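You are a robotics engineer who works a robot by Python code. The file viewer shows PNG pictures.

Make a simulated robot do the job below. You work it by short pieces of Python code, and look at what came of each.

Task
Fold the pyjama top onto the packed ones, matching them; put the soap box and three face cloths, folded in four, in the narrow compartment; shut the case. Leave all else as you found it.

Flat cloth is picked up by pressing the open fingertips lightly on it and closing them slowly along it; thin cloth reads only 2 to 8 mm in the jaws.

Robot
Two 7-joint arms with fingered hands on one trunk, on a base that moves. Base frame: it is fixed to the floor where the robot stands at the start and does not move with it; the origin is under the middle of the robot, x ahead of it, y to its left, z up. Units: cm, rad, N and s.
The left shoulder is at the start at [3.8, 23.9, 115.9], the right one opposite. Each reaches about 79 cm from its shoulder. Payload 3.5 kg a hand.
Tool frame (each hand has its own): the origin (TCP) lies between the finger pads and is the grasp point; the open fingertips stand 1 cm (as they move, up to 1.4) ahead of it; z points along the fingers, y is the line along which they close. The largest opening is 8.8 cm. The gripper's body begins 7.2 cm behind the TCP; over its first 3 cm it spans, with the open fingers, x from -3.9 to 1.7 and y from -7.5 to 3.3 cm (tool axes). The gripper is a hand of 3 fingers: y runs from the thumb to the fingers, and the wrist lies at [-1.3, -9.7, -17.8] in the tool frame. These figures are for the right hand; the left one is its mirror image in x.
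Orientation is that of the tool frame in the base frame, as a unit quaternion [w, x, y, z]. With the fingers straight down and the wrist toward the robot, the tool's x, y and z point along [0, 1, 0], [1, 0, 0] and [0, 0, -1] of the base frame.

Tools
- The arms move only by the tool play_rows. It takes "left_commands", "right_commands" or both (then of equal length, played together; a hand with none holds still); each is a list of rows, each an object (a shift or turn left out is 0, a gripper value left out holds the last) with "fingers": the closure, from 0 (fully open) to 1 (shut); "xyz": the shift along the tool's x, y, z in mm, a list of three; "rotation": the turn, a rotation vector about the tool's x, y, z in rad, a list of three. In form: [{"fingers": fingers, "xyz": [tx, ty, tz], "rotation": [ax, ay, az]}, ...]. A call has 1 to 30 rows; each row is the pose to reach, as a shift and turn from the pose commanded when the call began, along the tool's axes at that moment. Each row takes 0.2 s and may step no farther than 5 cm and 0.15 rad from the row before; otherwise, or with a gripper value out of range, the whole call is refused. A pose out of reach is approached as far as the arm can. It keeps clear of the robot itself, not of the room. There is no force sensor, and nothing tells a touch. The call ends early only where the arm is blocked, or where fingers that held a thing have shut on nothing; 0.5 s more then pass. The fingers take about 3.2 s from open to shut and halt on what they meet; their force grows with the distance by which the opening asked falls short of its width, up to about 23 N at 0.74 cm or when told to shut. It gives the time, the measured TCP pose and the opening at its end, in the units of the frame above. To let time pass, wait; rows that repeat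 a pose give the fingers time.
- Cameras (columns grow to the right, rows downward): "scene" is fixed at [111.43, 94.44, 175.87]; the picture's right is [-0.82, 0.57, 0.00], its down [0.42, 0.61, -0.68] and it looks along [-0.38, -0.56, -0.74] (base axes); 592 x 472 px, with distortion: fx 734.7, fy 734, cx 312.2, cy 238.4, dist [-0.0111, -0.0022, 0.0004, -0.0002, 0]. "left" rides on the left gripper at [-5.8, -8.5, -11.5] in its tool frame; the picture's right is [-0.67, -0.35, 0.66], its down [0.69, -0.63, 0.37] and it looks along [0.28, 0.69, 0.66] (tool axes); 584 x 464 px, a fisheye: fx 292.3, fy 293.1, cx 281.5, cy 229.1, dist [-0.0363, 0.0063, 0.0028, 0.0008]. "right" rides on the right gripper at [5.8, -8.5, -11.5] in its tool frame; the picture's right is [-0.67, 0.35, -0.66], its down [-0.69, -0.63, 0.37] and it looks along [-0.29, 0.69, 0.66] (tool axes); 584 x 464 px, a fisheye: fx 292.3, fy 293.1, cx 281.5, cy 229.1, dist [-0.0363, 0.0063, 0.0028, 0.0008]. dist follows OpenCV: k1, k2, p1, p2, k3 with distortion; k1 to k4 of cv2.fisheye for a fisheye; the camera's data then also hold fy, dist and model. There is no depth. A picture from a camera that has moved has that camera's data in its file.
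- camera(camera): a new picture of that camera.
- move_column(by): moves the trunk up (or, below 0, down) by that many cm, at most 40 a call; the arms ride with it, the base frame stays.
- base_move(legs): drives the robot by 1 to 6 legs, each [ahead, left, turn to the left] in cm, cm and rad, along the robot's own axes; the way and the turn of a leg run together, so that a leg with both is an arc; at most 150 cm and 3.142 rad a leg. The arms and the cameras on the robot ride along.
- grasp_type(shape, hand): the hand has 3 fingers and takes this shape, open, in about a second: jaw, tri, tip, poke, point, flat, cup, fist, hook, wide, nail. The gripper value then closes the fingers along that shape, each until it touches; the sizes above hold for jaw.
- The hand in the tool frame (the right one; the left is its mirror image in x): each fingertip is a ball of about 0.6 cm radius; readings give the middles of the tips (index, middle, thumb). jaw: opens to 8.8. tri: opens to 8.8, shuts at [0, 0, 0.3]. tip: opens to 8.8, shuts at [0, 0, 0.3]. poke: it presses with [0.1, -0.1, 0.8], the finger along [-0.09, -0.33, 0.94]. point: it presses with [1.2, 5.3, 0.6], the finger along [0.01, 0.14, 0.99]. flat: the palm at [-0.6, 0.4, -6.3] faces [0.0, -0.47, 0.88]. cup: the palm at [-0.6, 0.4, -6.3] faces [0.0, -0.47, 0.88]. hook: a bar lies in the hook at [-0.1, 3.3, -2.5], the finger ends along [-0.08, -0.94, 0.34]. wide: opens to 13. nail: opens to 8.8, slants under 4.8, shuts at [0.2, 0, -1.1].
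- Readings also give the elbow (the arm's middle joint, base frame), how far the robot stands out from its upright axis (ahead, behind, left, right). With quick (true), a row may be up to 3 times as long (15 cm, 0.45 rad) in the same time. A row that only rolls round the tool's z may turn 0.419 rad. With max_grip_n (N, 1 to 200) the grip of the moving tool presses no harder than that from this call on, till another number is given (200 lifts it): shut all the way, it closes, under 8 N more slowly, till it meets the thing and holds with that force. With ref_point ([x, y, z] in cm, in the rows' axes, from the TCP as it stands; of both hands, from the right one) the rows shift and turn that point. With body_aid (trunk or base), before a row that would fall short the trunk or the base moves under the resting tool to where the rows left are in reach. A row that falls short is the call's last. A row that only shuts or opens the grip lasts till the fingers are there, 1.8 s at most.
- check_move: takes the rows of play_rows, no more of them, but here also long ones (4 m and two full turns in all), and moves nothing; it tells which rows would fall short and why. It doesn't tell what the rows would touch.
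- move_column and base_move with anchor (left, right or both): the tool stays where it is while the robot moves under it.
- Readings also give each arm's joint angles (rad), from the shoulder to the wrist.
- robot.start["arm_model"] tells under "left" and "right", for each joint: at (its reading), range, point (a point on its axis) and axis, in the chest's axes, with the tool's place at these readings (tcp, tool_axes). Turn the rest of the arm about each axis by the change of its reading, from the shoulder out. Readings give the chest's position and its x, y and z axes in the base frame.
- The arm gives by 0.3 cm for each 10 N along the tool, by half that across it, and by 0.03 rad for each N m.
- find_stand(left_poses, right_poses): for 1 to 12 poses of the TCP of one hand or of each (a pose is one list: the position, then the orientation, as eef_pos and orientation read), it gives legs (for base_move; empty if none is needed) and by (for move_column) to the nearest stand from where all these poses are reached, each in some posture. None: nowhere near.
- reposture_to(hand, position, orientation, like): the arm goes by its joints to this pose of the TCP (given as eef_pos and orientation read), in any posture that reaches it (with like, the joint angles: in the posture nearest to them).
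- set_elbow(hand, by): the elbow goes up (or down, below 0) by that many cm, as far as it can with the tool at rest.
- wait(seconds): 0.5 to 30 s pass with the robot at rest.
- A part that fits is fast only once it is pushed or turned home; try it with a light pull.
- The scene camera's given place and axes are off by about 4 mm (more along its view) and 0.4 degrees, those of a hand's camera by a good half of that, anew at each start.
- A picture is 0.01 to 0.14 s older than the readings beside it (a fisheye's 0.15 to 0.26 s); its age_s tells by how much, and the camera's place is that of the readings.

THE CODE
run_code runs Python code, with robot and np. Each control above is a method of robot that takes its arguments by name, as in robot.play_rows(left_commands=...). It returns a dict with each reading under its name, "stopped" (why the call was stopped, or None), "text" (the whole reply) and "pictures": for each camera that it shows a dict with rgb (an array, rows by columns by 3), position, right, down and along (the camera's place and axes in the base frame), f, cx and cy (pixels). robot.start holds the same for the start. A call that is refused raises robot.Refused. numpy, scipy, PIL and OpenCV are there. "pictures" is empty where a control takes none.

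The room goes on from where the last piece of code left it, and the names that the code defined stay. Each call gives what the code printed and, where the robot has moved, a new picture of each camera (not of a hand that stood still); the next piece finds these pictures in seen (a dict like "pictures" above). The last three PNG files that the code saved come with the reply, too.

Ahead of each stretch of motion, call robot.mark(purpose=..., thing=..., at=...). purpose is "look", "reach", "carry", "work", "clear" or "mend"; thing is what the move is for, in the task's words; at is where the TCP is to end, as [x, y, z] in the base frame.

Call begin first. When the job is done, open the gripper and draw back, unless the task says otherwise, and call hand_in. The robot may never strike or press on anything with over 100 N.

Request:
begin()

```text
The code runs in /workdir/runs/start0.
time_s: 0.0
left_eef_pos: [36.26, 44.91, 95.0]
left_orientation: [-0.001, 0.707, 0.707, -0.001]
left_finger_gap: 8.77
left_shape: jaw
left_fingertips: [[-0.53, 4.9, 0.24], [0.9, 5.05, 0.3], [0.01, -5.0, 0.09]]
left_joint angles: [-0.585, 1.4, 0.616, 2.203, 1.515, -1.127, 0.763]
left_elbow: [-1.3, 53.7, 113.7]
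right_eef_pos: [40.48, 1.04, 98.59]
right_orientation: [-0.001, 0.707, 0.707, -0.001]
right_finger_gap: 8.77
right_shape: jaw
right_fingertips: [[0.55, 4.97, 0.19], [-0.85, 4.93, 0.28], [-0.04, -4.91, 0.11]]
right_joint angles: [1.957, 0.632, -1.607, 2.159, -2.573, 1.728, -1.639]
right_elbow: [35.7, -26.8, 126.8]
trunk travel left (down, up): [-23.5, 21.9]
robot x, y, heading: [-0.04, 0.13, -0.005]
stands out: [47.0, 23.0, 60.0, 34.0]
chest position: [1.11, 0.19, 115.85]
chest axes: [[0.9915, -0.0002, -0.1301], [0.0, 1.0, -0.0017], [0.1301, 0.0016, 0.9915]]
at 0 s; pictures: scene, right, left
```

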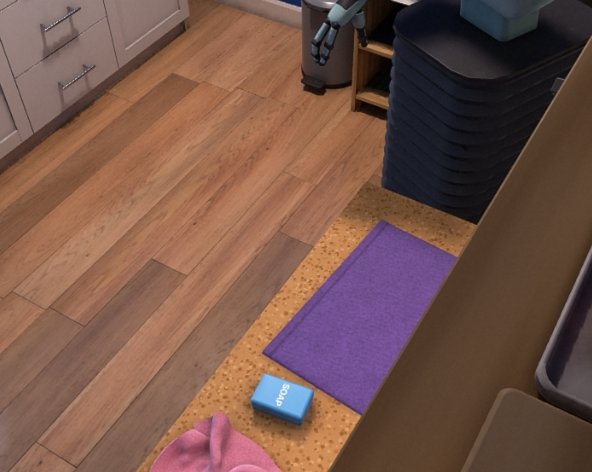

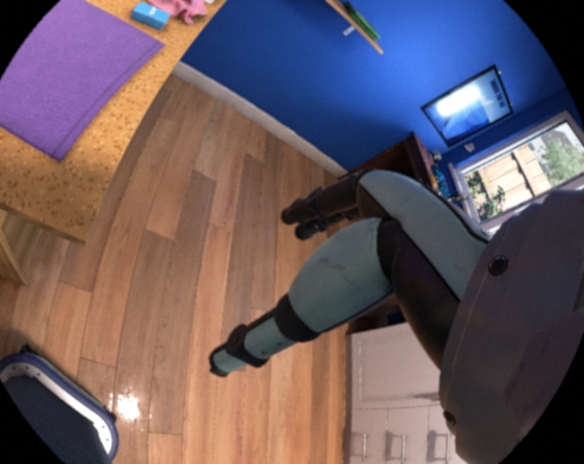

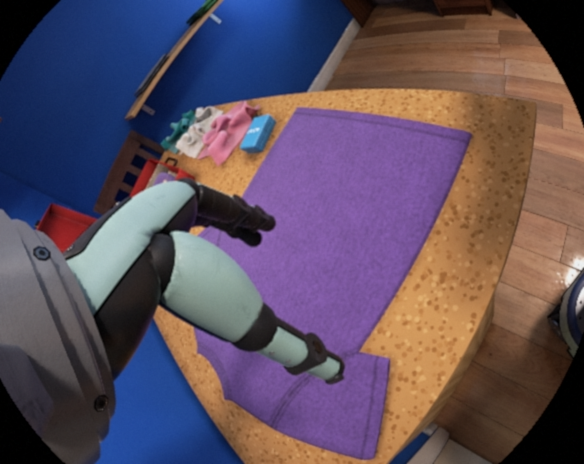

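```python
import numpy as np, cv2, json
from PIL import Image
print(robot.start.keys())
for k,p in robot.start['pictures'].items():
    print(k,{a:(b if a!='rgb' else b.shape) for a,b in p.items()})
print(robot.start['text'])
print(robot.start['arm_model'])
for k,p in robot.start['pictures'].items():
    Image.fromarray(p['rgb']).resize((p['rgb'].shape[1]*2,p['rgb'].shape[0]*2),Image.LANCZOS).save(f's_{k}.png')
```

```text
dict_keys(['stopped', 'text', 'time_s', 'left_eef_pos', 'left_orientation', 'left_finger_gap', 'left_shape', 'left_fingertips', 'left_joint angles', 'left_elbow', 'right_eef_pos', 'right_orientation', 'right_finger_gap', 'right_shape', 'right_fingertips', 'right_joint angles', 'right_elbow', 'trunk travel left (down, up)', 'robot x, y, heading', 'stands out', 'chest position', 'chest axes', 'pictures', 'arm_model'])
scene {'position': array([111.43,  94.44, 175.87]), 'right': array([-0.8242,  0.5663,  0.    ]), 'down': array([ 0.4172,  0.6072, -0.6762]), 'along': array([-0.3829, -0.5573, -0.7367]), 'f': 734.7, 'cx': 312.2, 'cy': 238.4, 'fy': 734.0, 'dist': array([-0.0111, -0.0022,  0.0004, -0.0002,  0.    ]), 'model': 'radial', 'age_s': 0.097, 'rgb': (472, 592, 3)}
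right {'position': array([ 31.96,   6.84, 110.07]), 'right': array([ 0.3496, -0.6696,  0.6554]), 'down': array([-0.6298, -0.6858, -0.3648]), 'along': array([ 0.6937, -0.2853, -0.6614]), 'f': 292.3, 'cx': 281.5, 'cy': 229.1, 'fy': 293.1, 'dist': array([-0.0363,  0.0063,  0.0028,  0.0008]), 'model': 'fisheye', 'age_s': 0.225, 'rgb': (464, 584, 3)}
left {'position': array([ 27.78,  39.12, 106.46]), 'right': array([-0.351 , -0.6696, -0.6546]), 'down': array([-0.6299,  0.6861, -0.364 ]), 'along': array([ 0.6928,  0.2844, -0.6625]), 'f': 292.3, 'cx': 281.5, 'cy': 229.1, 'fy': 293.1, 'dist': array([-0.0363,  0.0063,  0.0028,  0.0008]), 'model': 'fisheye', 'age_s': 0.196, 'rgb': (464, 584, 3)}
time_s: 0.0
left_eef_pos: [36.26, 44.91, 95.0]
left_orientation: [-0.001, 0.707, 0.707, -0.001]
left_finger_gap: 8.77
left_shape: jaw
left_fingertips: [[-0.53, 4.9, 0.24], [0.9, 5.05, 0.3], [0.01, -5.0, 0.09]]
left_joint angles: [-0.585, 1.4, 0.616, 2.203, 1.515, -1.127, 0.763]
left_elbow: [-1.3, 53.7, 113.7]
right_eef_pos: [40.48, 1.04, 98.59]
right_orientation: [-0.001, 0.707, 0.707, -0.001]
right_finger_gap: 8.77
right_shape: jaw
right_fingertips: [[0.55, 4.97, 0.19], [-0.85, 4.93, 0.28], [-0.04, -4.91, 0.11]]
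right_joint angles: [1.957, 0.632, -1.607, 2.159, -2.573, 1.728, -1.639]
right_elbow: [35.7, -26.8, 126.8]
trunk travel left (down, up): [-23.5, 21.9]
robot x, y, heading: [-0.04, 0.13, -0.005]
stands out: [47.0, 23.0, 60.0, 34.0]
chest position: [1.11, 0.19, 115.85]
chest axes: [[0.9915, -0.0002, -0.1301], [0.0, 1.0, -0.0017], [0.1301, 0.0016, 0.9915]]
{'left': {'at': [-0.58434, 1.39958, 0.61593, 2.20313, 1.51564, -1.12731, 0.76271], 'range': [[-1.15192, 2.96706], [-0.40143, 2.56563], [-2.56563, 2.56563], [0.03491, 2.51327], [-2.86234, 2.86234], [-2.86234, 2.86234], [-3.00197, 3.00197]], 'point': [[3.74, 17.11, 0.12], [2.64, 23.75, 0.45], [0.38, 32.45, -0.43], [-2.12, 53.5, -2.31], [7.42, 52.87, -1.47], [25.42, 45.83, 0.59], [29.27, 45.84, -3.33]], 'axis': [[0.0008, -0.9549, -0.2971], [0.8352, 0.164, -0.5249], [0.2504, -0.9632, 0.0974], [0.0828, -0.0789, -0.9934], [-0.9261, 0.3622, -0.106], [-0.7775, -0.6257, -0.0632], [-0.6999, -0.0017, 0.7142]], 'slides': [False, False, False, False, False, False, False], 'tcp': [37.32, 44.6, -15.79], 'tool_axes': [[0.0002, 1.0, 0.0026], [0.9916, -0.0006, 0.1292], [0.1292, 0.0025, -0.9916]]}, 'right': {'at': [1.95617, 0.63251, -1.60727, 2.1581, -2.57209, 1.72718, -1.63886], 'range': [[-1.15192, 2.96706], [-0.40143, 2.56563], [-2.56563, 2.56563], [0.03491, 2.51327], [-2.86234, 2.86234], [-2.86234, 2.86234], [-3.00197, 3.00197]], 'point': [[3.75, -17.49, 0.07], [5.59, -23.42, 2.68], [13.49, -25.3, 6.63], [32.85, -26.99, 15.3], [33.43, -17.87, 12.36], [29.12, -0.61, 4.54], [32.98, -0.59, 0.62]], 'axis': [[-0.0004, -0.9558, 0.294], [0.3779, -0.2723, -0.8849], [0.875, -0.2074, 0.4375], [-0.3666, 0.3063, 0.8785], [-0.2217, 0.8883, -0.4022], [-0.2654, 0.0611, -0.9622], [0.7011, 0.0022, -0.7131]], 'slides': [False, False, False, False, False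, False, False], 'tcp': [41.05, 0.71, -11.82], 'tool_axes': [[-0.0006, 1.0, 0.0024], [0.9914, 0.0003, 0.1308], [0.1308, 0.0025, -0.9914]]}}
at 0 s; pictures: s_scene.png, s_right.png, s_left.png
```

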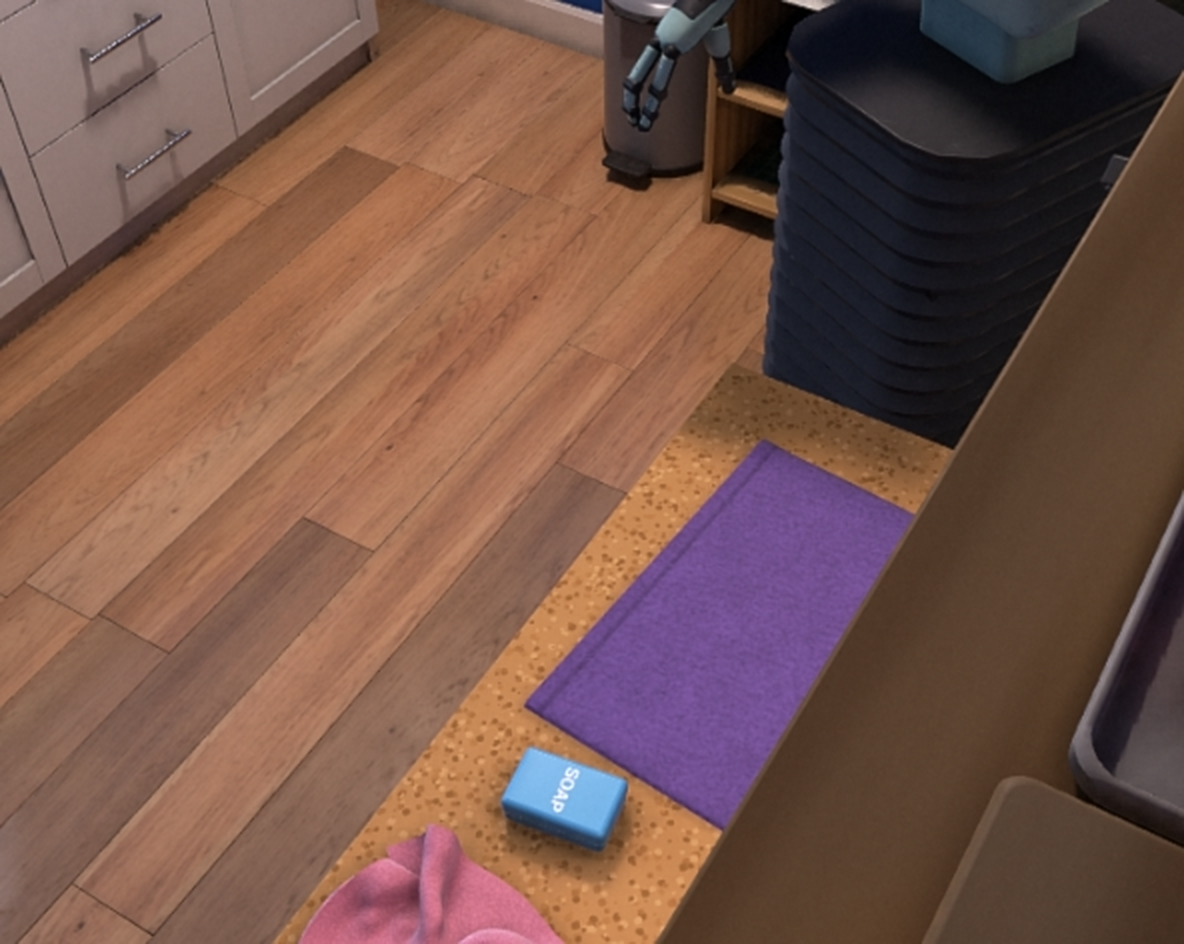

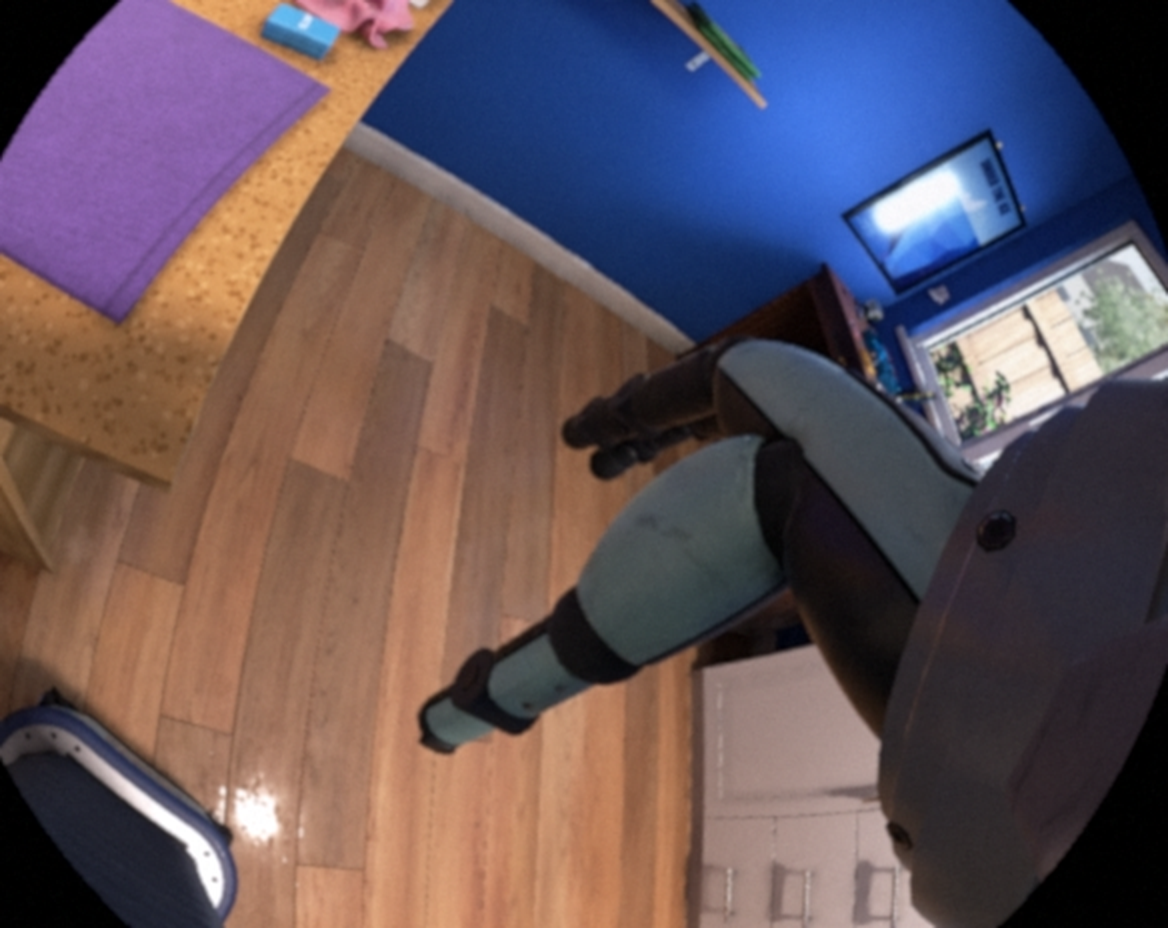

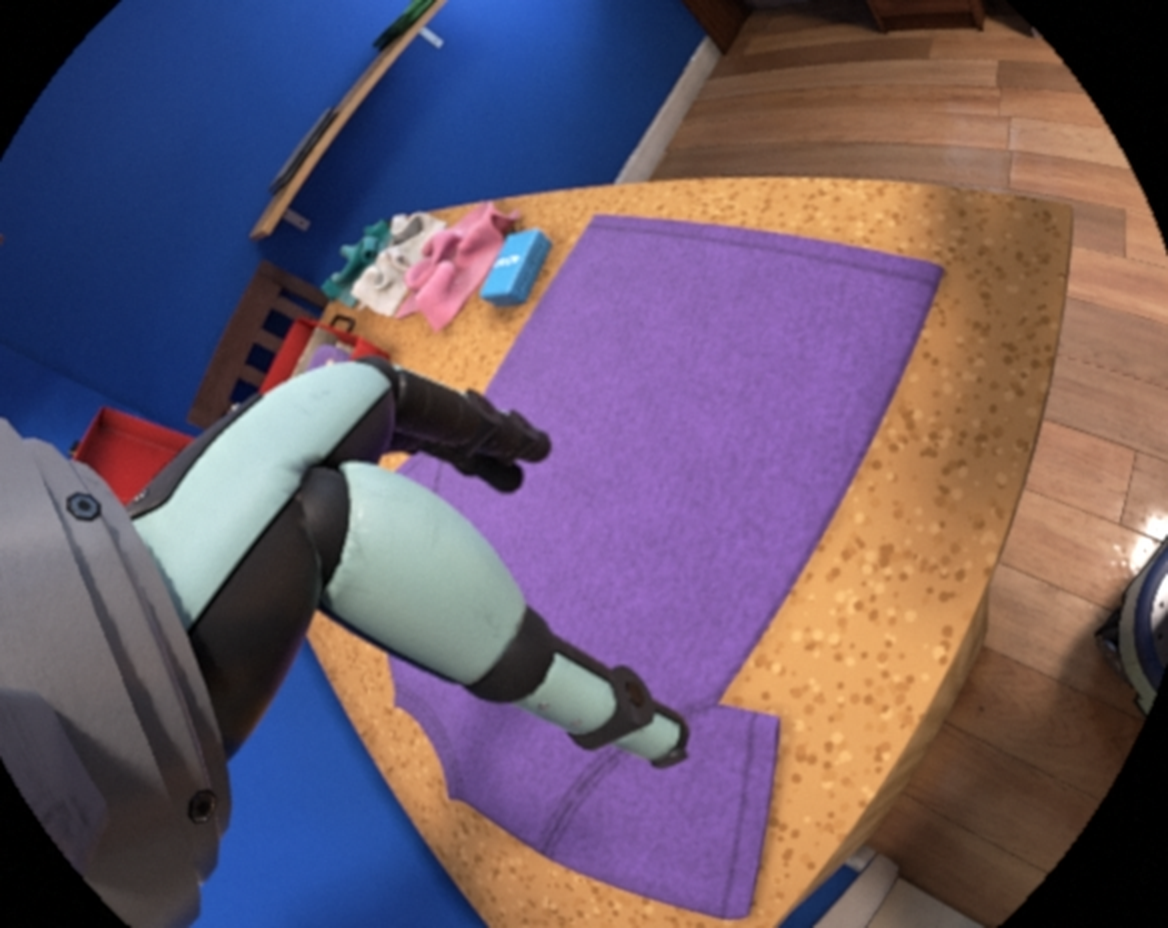

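```python
src = r'''
import numpy as np, cv2
from PIL import Image, ImageDraw
from scipy.spatial.transform import Rotation as Rot
def camK(p): return np.array([[p['f'],0,p['cx']],[0,p.get('fy',p['f']),p['cy']],[0,0,1.]])
def camR(p): return np.stack([p['right'],p['down'],p['along']],1).astype(float)
def ray(p,uv):
    uv=np.array(uv,float).reshape(-1,2)
    if p['model']=='fisheye':
        x=(uv[:,0]-p['cx'])/p['f']; y=(uv[:,1]-p['cy'])/p['fy']
        rd=np.hypot(x,y); k=p['dist']; th=rd.copy()
        for i in range(20):
            t2=th*th
            f=th*(1+k[0]*t2+k[1]*t2**2+k[2]*t2**3+k[3]*t2**4)-rd
            df=1+3*k[0]*t2+5*k[1]*t2**2+7*k[2]*t2**3+9*k[3]*t2**4
            th-=f/df
        s=np.sin(th)/np.maximum(rd,1e-9)
        d=np.stack([x*s,y*s,np.cos(th)],1)
    else:
        n=cv2.undistortPoints(uv.reshape(-1,1,2),camK(p),np.array(p['dist'],float)).reshape(-1,2)
        d=np.c_[n,np.ones(len(n))]; d/=np.linalg.norm(d,axis=1)[:,None]
    return d@camR(p).T
def proj(p,P):
    P=np.array(P,float).reshape(-1,3)
    c=(P-p['position'])@camR(p)
    if p['model']=='fisheye':
        r=np.hypot(c[:,0],c[:,1]); th=np.arctan2(r,c[:,2]); k=p['dist']; t2=th*th
        rd=th*(1+k[0]*t2+k[1]*t2**2+k[2]*t2**3+k[3]*t2**4)
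        u=p['cx']+p['f']*rd*c[:,0]/np.maximum(r,1e-9); v=p['cy']+p['fy']*rd*c[:,1]/np.maximum(r,1e-9)
        bad=th>1.45
    else:
        z=np.maximum(c[:,2],1e-6); x=c[:,0]/z; y=c[:,1]/z; k=p['dist']; r2=x*x+y*y
        g=1+k[0]*r2+k[1]*r2*r2+k[4]*r2**3
        xd=x*g+2*k[2]*x*y+k[3]*(r2+2*x*x); yd=y*g+k[2]*(r2+2*y*y)+2*k[3]*x*y
        u=p['cx']+p['f']*xd; v=p['cy']+p['fy']*yd; bad=(c[:,2]<=0)|(r2>2)
    u=np.where(bad,-1e4,u); v=np.where(bad,-1e4,v)
    return np.stack([u,v],1)
def onz(p,uv,z):
    d=ray(p,uv); t=(z-p['position'][2])/d[:,2]
    return p['position']+d*t[:,None]
def tri(*obs):
    A=np.zeros((3,3)); b=np.zeros(3); L=[]
    for p,uv in obs:
        d=ray(p,uv)[0]; M=np.eye(3)-np.outer(d,d); A+=M; b+=M@p['position']; L.append((M,p['position']))
    X=np.linalg.solve(A,b)
    return X.round(2),[round(float(np.linalg.norm(M@(X-o))),2) for M,o in L]
def top(p,x0,x1,y0,y1,z,s=10,grid=10,name=None):
    # picture: x to the right, y up
    W=int((x1-x0)*s); H=int((y1-y0)*s)
    X,Y=np.meshgrid(x0+(np.arange(W)+.5)/s,y1-(np.arange(H)+.5)/s)
    uv=proj(p,np.stack([X.ravel(),Y.ravel(),np.full(X.size,z)],1)).astype(np.float32)
    im=cv2.remap(p['rgb'],uv[:,0].reshape(H,W),uv[:,1].reshape(H,W),cv2.INTER_CUBIC)
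    I=Image.fromarray(im)
    if grid:
        d=ImageDraw.Draw(I,'RGBA')
        for x in np.arange(np.ceil(x0/grid)*grid,x1,grid):
            d.line([((x-x0)*s,0),((x-x0)*s,H)],fill=(255,255,255,70)); d.text(((x-x0)*s+2,2),'%g'%x,fill=(255,255,0,255))
        for y in np.arange(np.ceil(y0/grid)*grid,y1,grid):
            d.line([(0,(y1-y)*s),(W,(y1-y)*s)],fill=(255,255,255,70)); d.text((2,(y1-y)*s+2),'%g'%y,fill=(255,255,0,255))
    if name: I.save(name)
    return I
def big(p,name,k=2,box=None):
    I=Image.fromarray(p['rgb'])
    if box: I=I.crop(box)
    I=I.resize((int(I.width*k),int(I.height*k)),Image.LANCZOS); I.save(name); return I
def persp(p,target,name=None,fov=70,W=900,H=700,up=(0,0,1)):
    a=np.array(target,float)-p['position']; a/=np.linalg.norm(a)
    r=np.cross(a,up); r/=np.linalg.norm(r); dn=np.cross(a,r)
    f=W/2/np.tan(np.radians(fov/2))
    U,V=np.meshgrid(np.arange(W)-W/2,np.arange(H)-H/2)
    D=U[...,None]*r+V[...,None]*dn+f*a
    uv=proj(p,p['position']+D.reshape(-1,3)).astype(np.float32)
    im=cv2.remap(p['rgb'],uv[:,0].reshape(H,W),uv[:,1].reshape(H,W),cv2.INTER_CUBIC)
    q=dict(position=p['position'],right=r,down=dn,along=a,f=f,fy=f,cx=W/2,cy=H/2,dist=np.zeros(5),model='radial',rgb=im)
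    if name: Image.fromarray(im).save(name)
    return q
'''
open('lib.py','w').write(src); exec(src)
S=robot.start['pictures']
sc,L,R=S['scene'],S['left'],S['right']
print('hem near', tri((sc,(765/2,440/2)),(L,(943/2,268/2)),(R,(119/2,322/2))))
print('hem far', tri((sc,(526/2,706/2)),(L,(594/2,215/2)),(R,(329/2,90/2))))
print('table corner', tri((sc,(732/2,364/2)),(L,(1072/2,205/2)),(R,(170/2,480/2))))
```

```text
hem near (array([46.63, 23.44, 76.84]), [0.27, 0.34, 0.14])
hem far (array([80.52, 35.68, 76.65]), [0.16, 0.21, 0.13])
table corner (array([42.51, 13.18, 76.38]), [0.36, 0.36, 0.05])
at 0 s; pictures: none, as the robot has not moved
```

```python
top(L,10,170,0,120,76.6,s=7,name='a.png')
top(sc,10,170,0,120,76.6,s=7,name='b.png')
persp(L,[120,70,85],'c.png',fov=70,W=1000,H=800)
```

```text
at 0 s; pictures: a.png, b.png, c.png
```

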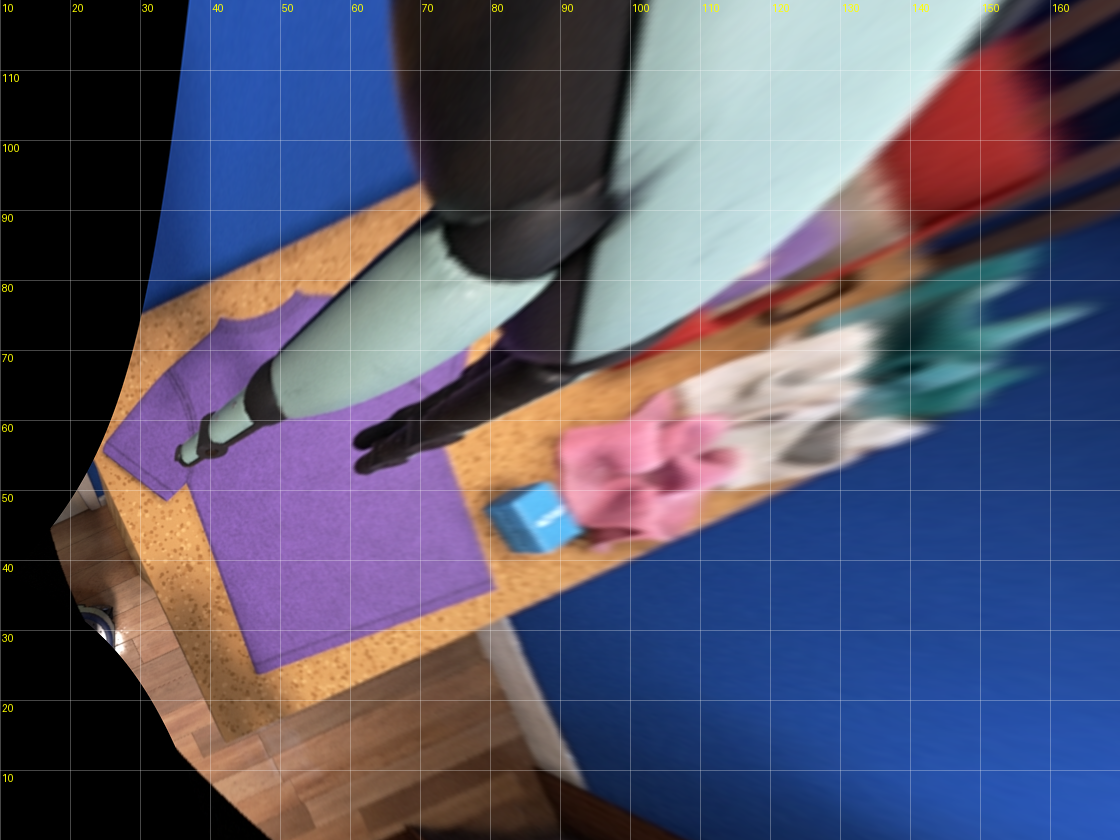

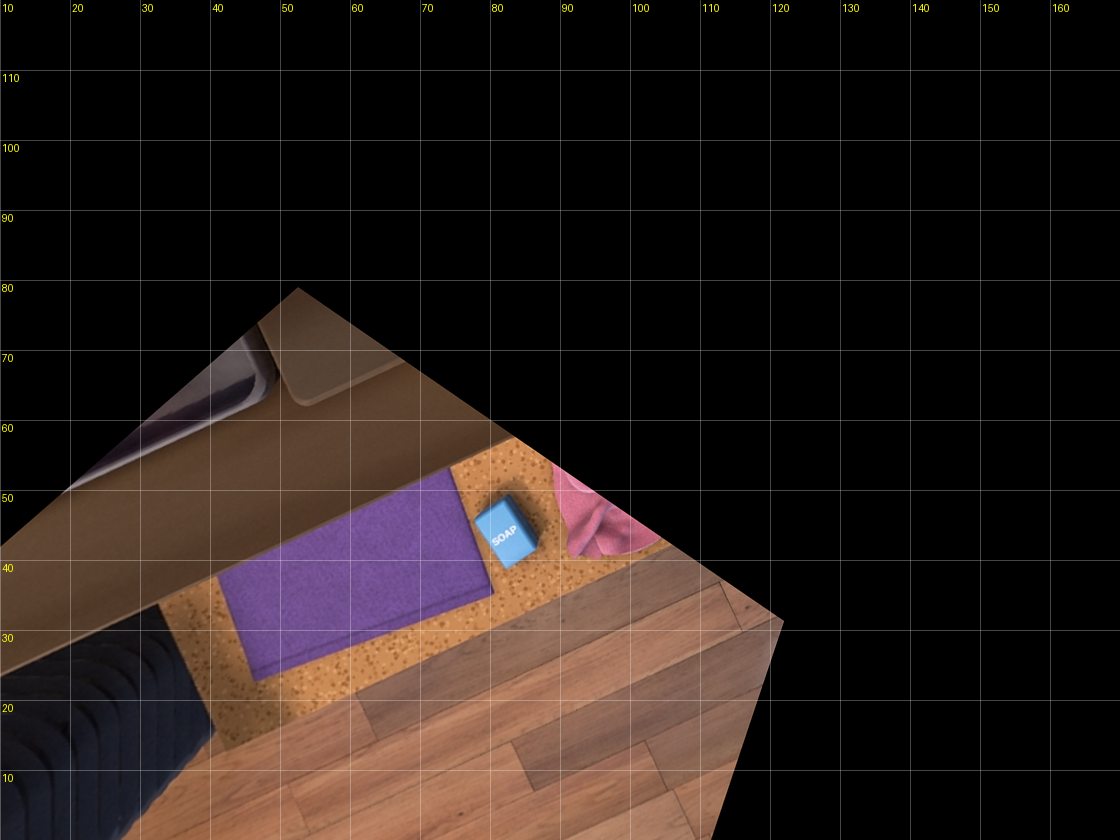

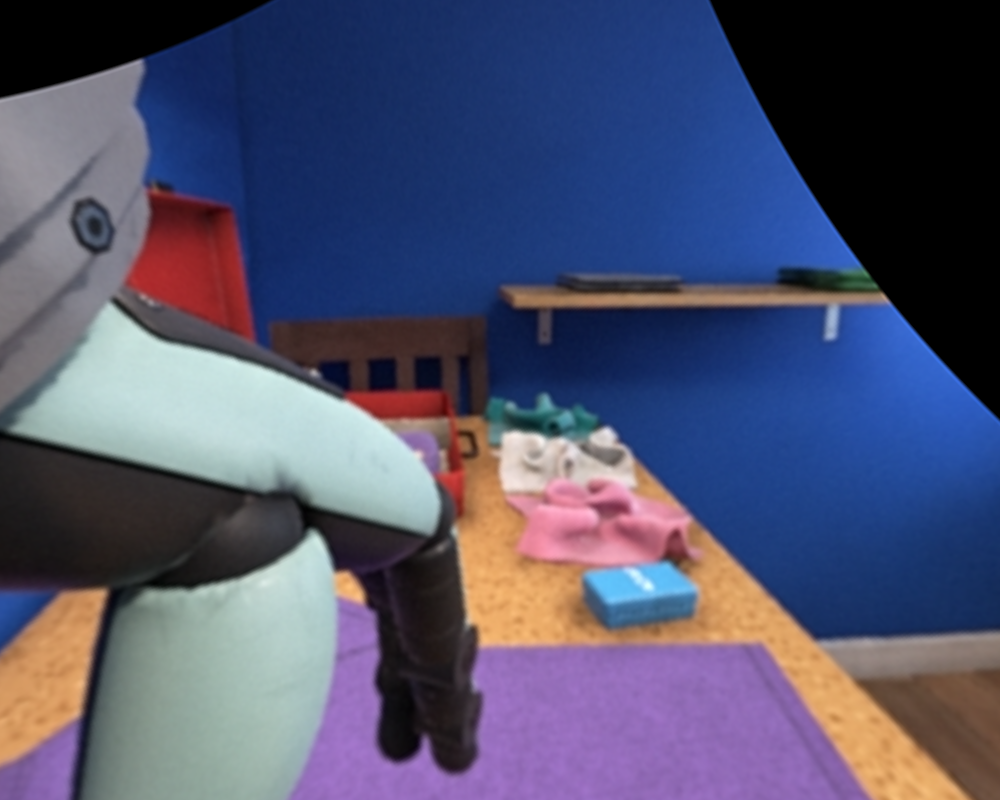

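```python
a=top(sc,-80,240,-200,100,0,s=3,grid=20); b=top(R,-80,240,-200,100,0,s=3,grid=20); c=top(L,-80,240,-200,100,0,s=3,grid=20)
a.save('a.png'); b.save('b.png'); c.save('c.png')
e=onz(sc,[(732/2,364/2),(275/2,943/2),(953/2,449/2)],76.5); print(e, np.degrees(np.arctan2(*(e[1]-e[0])[[1,0]])), np.degrees(np.arctan2(*(e[2]-e[0])[[1,0]])))
```

```text
[[ 42.44772556  12.80934834  76.5       ]
 [105.79185163  42.33224335  76.5       ]
 [ 32.46069865  33.75222805  76.5       ]] 24.988887167102828 115.49506466835363
at 0 s; pictures: a.png, b.png, c.png
```

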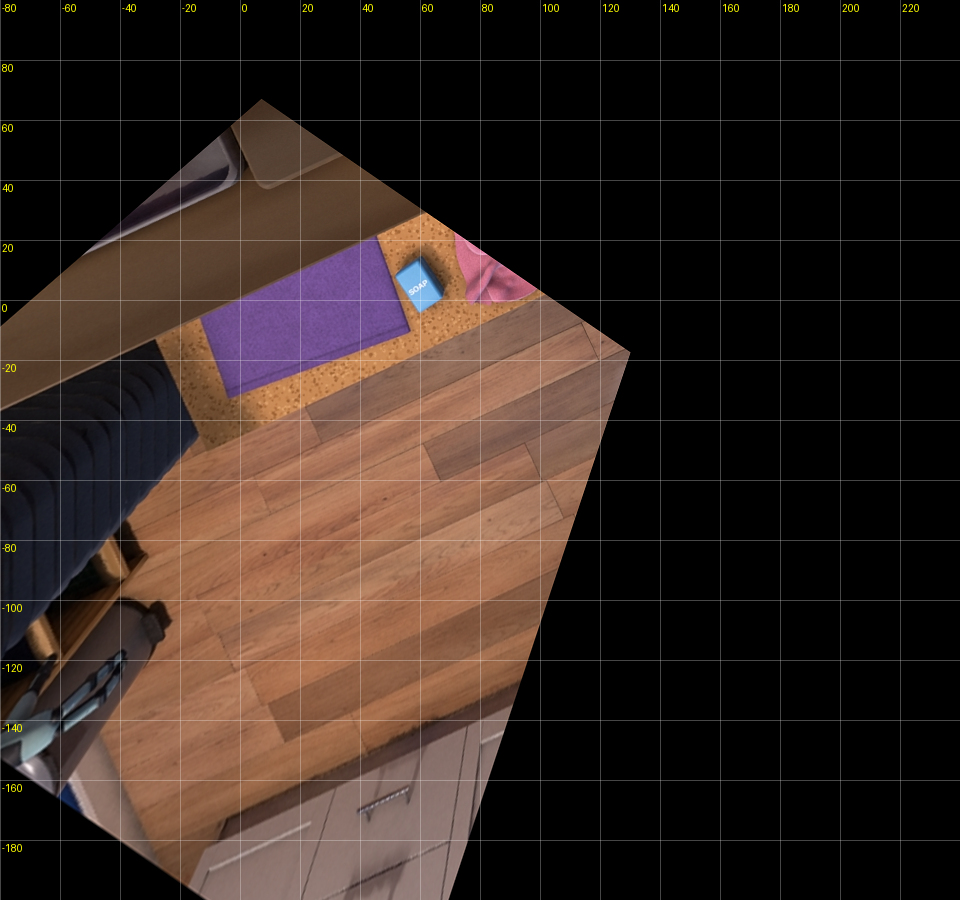

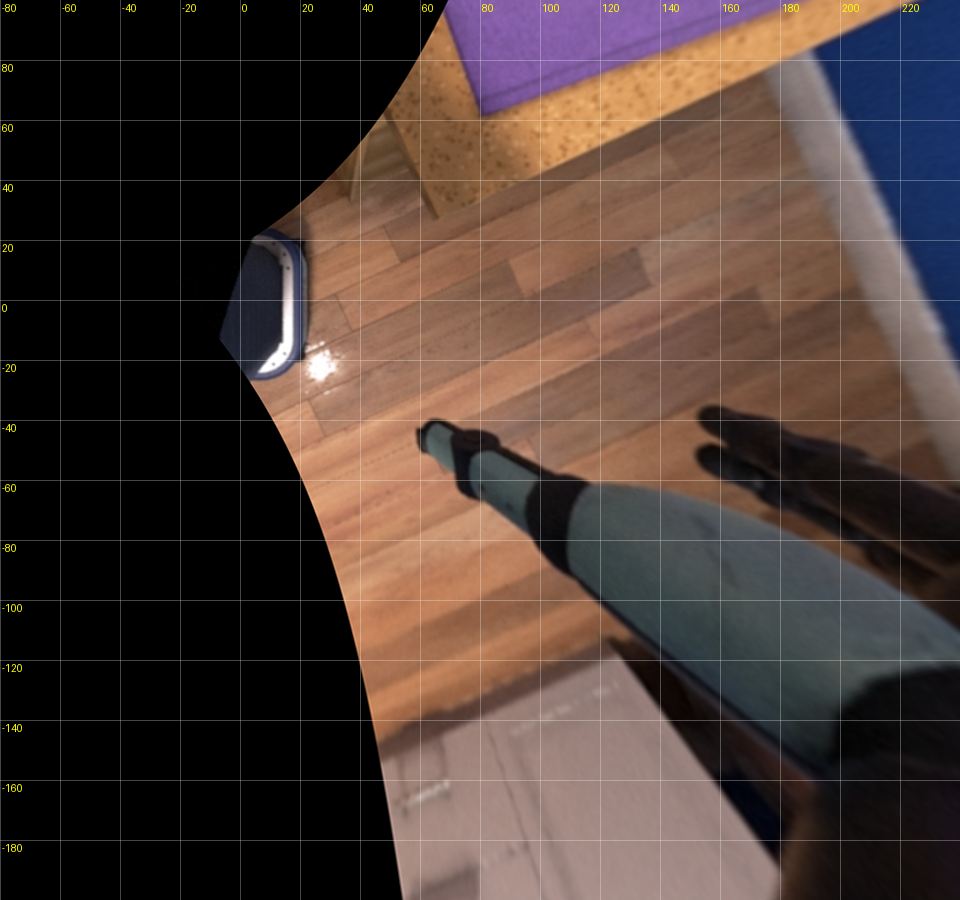

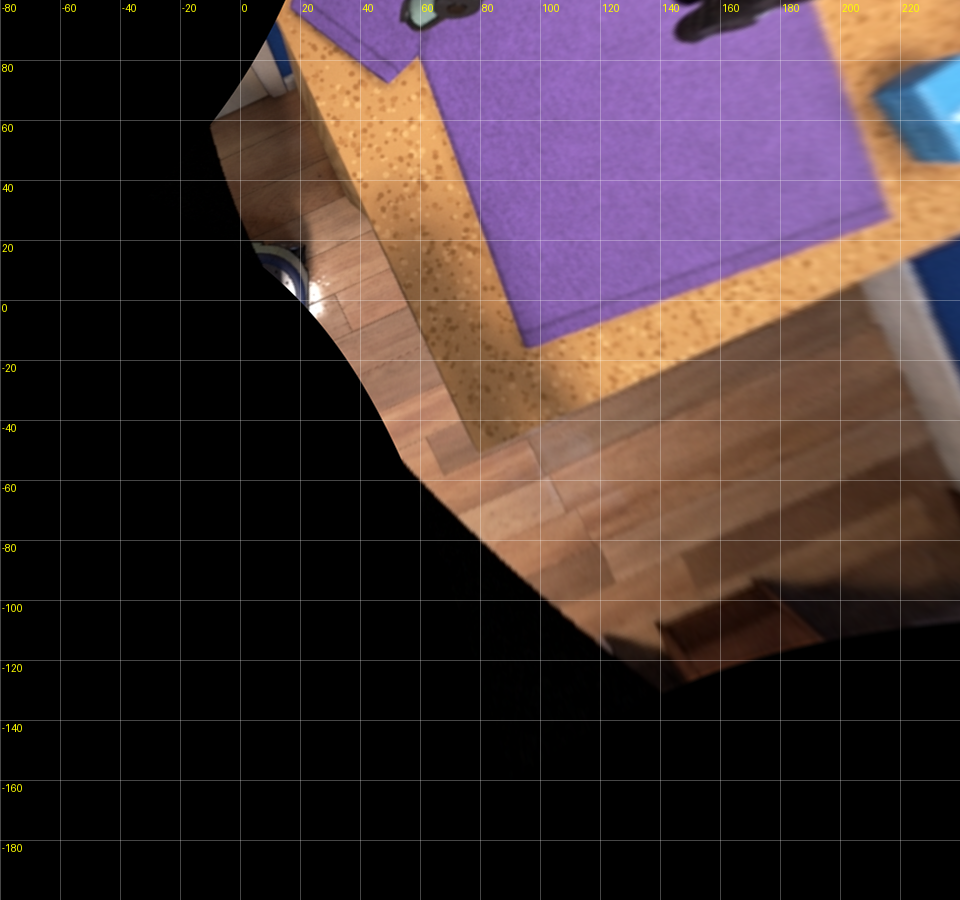

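```python
for z in (55,60,65,70,75,80):
    print(z, onz(sc,[(965/2,158/2),(790/2,55/2),(870/2,118/2),(1100/2,122/2)],z).round(1).tolist())
src2=r'''
TH=np.radians(25.1); O=np.array([42.45,12.9,0.])
RT=Rot.from_euler('z',TH).as_matrix()   # table -> base
def W(p): return np.array(p,float)@RT.T+O
def T(p): return (np.array(p,float)-O)@RT
def tcam(p):
    q=dict(p); q['position']=T(p['position'])
    for k in ('right','down','along'): q[k]=np.array(p[k])@RT
    return q
def q2R(q): return Rot.from_quat([q[1],q[2],q[3],q[0]]).as_matrix()
def R2q(R): 
    q=Rot.from_matrix(R).as_quat(); return [float(q[3]),float(q[0]),float(q[1]),float(q[2])]
def ori(yaw=90,pitch=0,roll=0):
    # table frame; yaw: heading of tool y (thumb->fingers); pitch>0: tips lean toward tool y; roll>0: tips lean toward tool x
    R0=np.array([[0,1,0],[1,0,0],[0,0,-1.]])
    return Rot.from_euler('z',yaw,degrees=True).as_matrix()@R0@Rot.from_euler('y',roll,degrees=True).as_matrix()@Rot.from_euler('x',-pitch,degrees=True).as_matrix()
def pose7(p,R): return [float(x) for x in W(p)]+R2q(RT@R)
'''
open('lib2.py','w').write(src2); exec(src2)
print(ori(90,20,0).round(2), ori(90,0,20).round(2))
top(tcam(L),-10,130,-10,70,76.6,s=8,name='a.png')
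# reach queries in the present robot frame
for x in (65,70,75,80,85,90):
    r=robot.find_stand(left_poses=[[x,20,77]+R2q(ori(0,0,0))])
    r2=robot.find_stand(left_poses=[[x,20,77]+R2q(ori(0,25,0))])
    print(x,r['text'].replace('\n',' | '),'||',r2['text'].replace('\n',' | '))
```

```text
55 [[-24.9, -19.9, 55.0], [-21.4, -54.5, 55.0], [-20.4, -34.9, 55.0], [-47.1, -15.4, 55.0]]
60 [[-19.3, -15.2, 60.0], [-16.0, -48.4, 60.0], [-14.9, -29.5, 60.0], [-40.5, -10.9, 60.0]]
65 [[-13.6, -10.5, 65.0], [-10.5, -42.2, 65.0], [-9.5, -24.2, 65.0], [-34.0, -6.3, 65.0]]
70 [[-8.0, -5.7, 70.0], [-5.0, -36.0, 70.0], [-4.0, -18.8, 70.0], [-27.4, -1.8, 70.0]]
75 [[-2.3, -1.0, 75.0], [0.5, -29.9, 75.0], [1.4, -13.5, 75.0], [-20.9, 2.8, 75.0]]
80 [[3.3, 3.7, 80.0], [6.0, -23.7, 80.0], [6.9, -8.1, 80.0], [-14.3, 7.3, 80.0]]
[[-1.    0.    0.  ]
 [ 0.    0.94  0.34]
 [ 0.    0.34 -0.94]] [[-0.94  0.   -0.34]
 [ 0.    1.    0.  ]
 [ 0.34  0.   -0.94]]
65 legs: [] | by: -20.0 || legs: [] | by: -10.0
70 legs: [] | by: -20.0 || legs: [] | by: -20.0
75 legs: [[7.5, 0.0, 0.0]] | by: -20.0 || legs: [] | by: -20.0
80 legs: [[15.0, 0.0, 0.0]] | by: -20.0 || legs: [[7.5, 0.0, 0.0]] | by: -20.0
85 legs: [[15.0, 0.0, 0.0]] | by: -20.0 || legs: [[15.0, 0.0, 0.0]] | by: -20.0
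90 legs: [[22.5, 0.0, 0.0]] | by: -20.0 || legs: [[15.0, 0.0, 0.0]] | by: -20.0
at 0 s; pictures: scene, a.png
```

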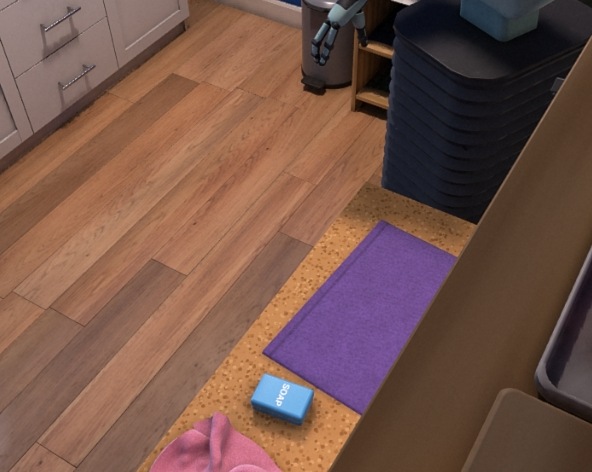

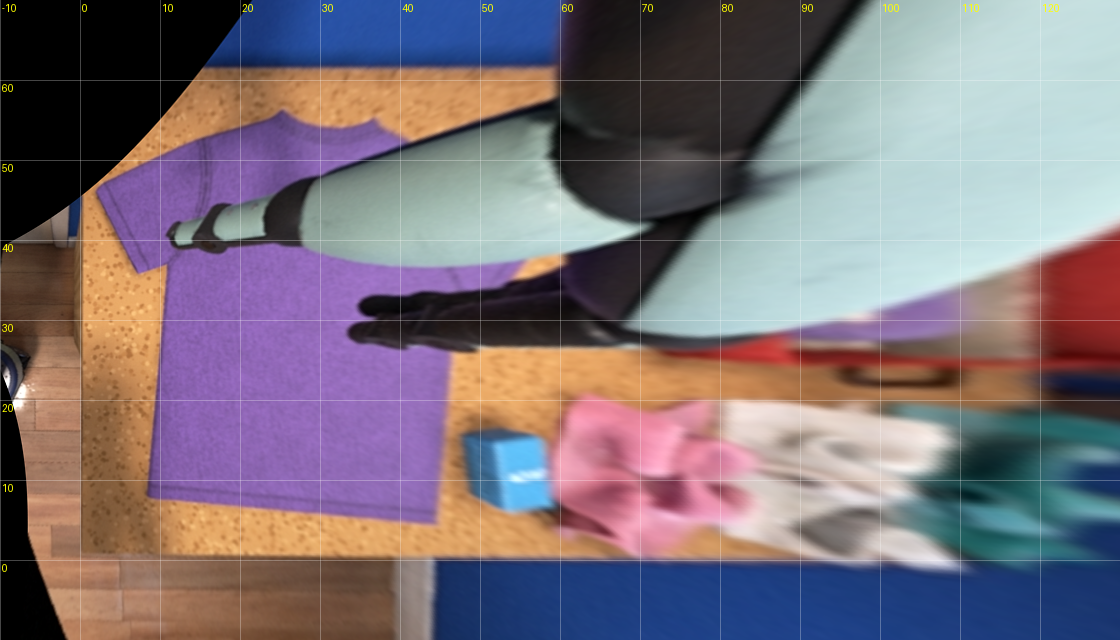

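```python
def arc_leg(cur,goal):
    # cur, goal: (x,y,h) in base frame
    dh=(goal[2]-cur[2]+np.pi)%(2*np.pi)-np.pi
    d=np.array(goal[:2])-np.array(cur[:2]); c,s=np.cos(cur[2]),np.sin(cur[2])
    b=np.array([c*d[0]+s*d[1],-s*d[0]+c*d[1]])
    if abs(dh)<1e-4: return [float(b[0]),float(b[1]),float(dh)]
    V=np.array([[np.sin(dh),-(1-np.cos(dh))],[1-np.cos(dh),np.sin(dh)]])/dh
    t=np.linalg.solve(V,b); return [float(t[0]),float(t[1]),float(dh)]
g=W([36,-33,0]); leg=arc_leg(robot.start['robot x, y, heading'],(g[0],g[1],TH+np.pi/2)); print(leg)
robot.mark(purpose='reach',thing='pyjama top',at=[float(x) for x in W([35,14,98.6])])
r=robot.base_move(legs=[leg,[7,0,0]])
print(r['text']); print(T([*r['robot x, y, heading'][:2],0]), np.degrees(r['robot x, y, heading'][2]-TH))
```

```text
[55.323610414538656, -90.60480745629107, 2.0138739690454734]
time_s: 6.7
left_eef_pos: [28.08, 16.19, 95.01]
left_orientation: [0.002, -0.255, 0.967, -0.002]
left_finger_gap: 8.77
left_shape: jaw
left_fingertips: [[-0.53, 4.9, 0.24], [0.9, 5.05, 0.3], [0.01, -5.0, 0.09]]
left_joint angles: [-0.586, 1.398, 0.621, 2.204, 1.518, -1.129, 0.761]
left_elbow: [39.1, -20.9, 113.7]
right_eef_pos: [64.18, 41.54, 98.56]
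right_orientation: [0.001, -0.255, 0.967, -0.001]
right_finger_gap: 8.77
right_shape: jaw
right_fingertips: [[0.55, 4.97, 0.19], [-0.85, 4.93, 0.28], [-0.04, -4.91, 0.11]]
right_joint angles: [1.958, 0.634, -1.607, 2.161, -2.571, 1.73, -1.639]
right_elbow: [90.7, 51.0, 126.8]
trunk travel left (down, up): [-23.5, 21.9]
robot x, y, heading: [84.65, 6.6, 2.091]
stands out: [47.0, 26.0, 60.0, 34.0]
chest position: [84.3, 7.79, 115.84]
chest axes: [[-0.4896, 0.862, -0.1316], [-0.8694, -0.4941, -0.0016], [-0.0664, 0.1136, 0.9913]]
cut short: leg 1
[ 35.54254695 -23.60629907   0.        ] 94.70547496185515
at 7 s; pictures: scene, right, left
```

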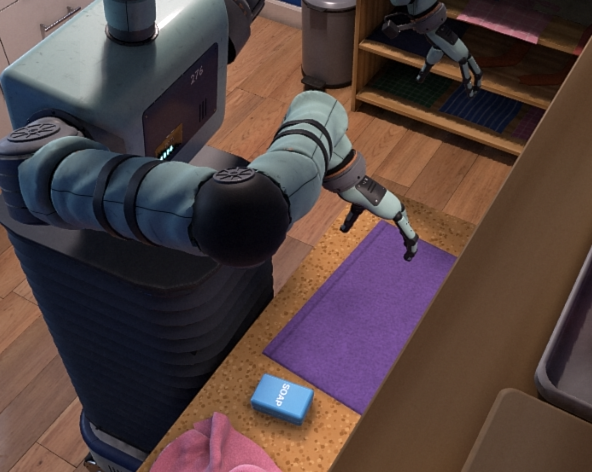

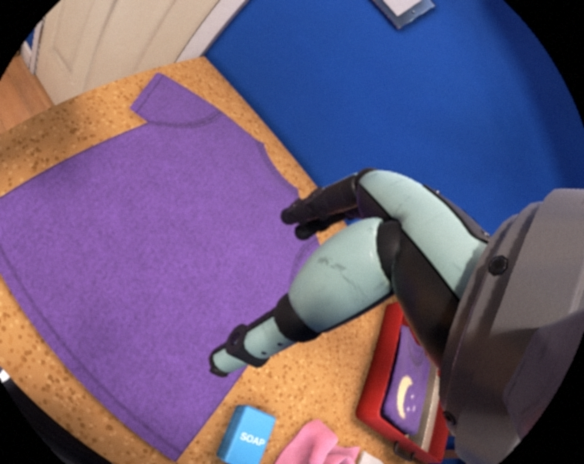

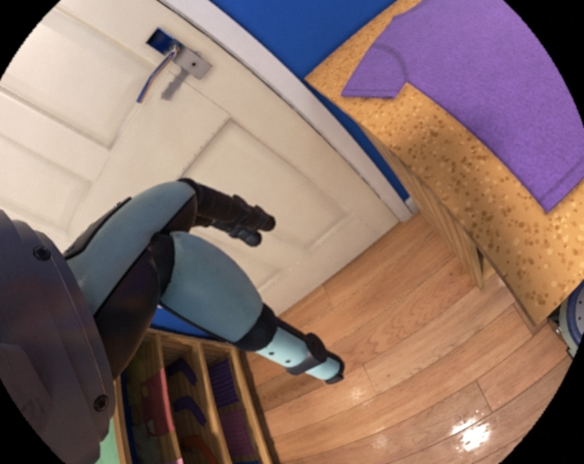

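```python
print(r['stopped'], {k:v for k,v in r.items() if k not in('pictures','text')}.keys())
R1=tcam(seen['right']); L1=tcam(seen['left']); SC=tcam(seen['scene'])
top(R1,-5,125,-10,70,76.6,s=9,name='a.png')
persp(R1,[90,35,80],'b.png',fov=70)
big(SC,'c.png',2)
```

```text
None dict_keys(['stopped', 'time_s', 'left_eef_pos', 'left_orientation', 'left_finger_gap', 'left_shape', 'left_fingertips', 'left_joint angles', 'left_elbow', 'right_eef_pos', 'right_orientation', 'right_finger_gap', 'right_shape', 'right_fingertips', 'right_joint angles', 'right_elbow', 'trunk travel left (down, up)', 'robot x, y, heading', 'stands out', 'chest position', 'chest axes', 'cut short'])
at 7 s; pictures: a.png, b.png, c.png
```

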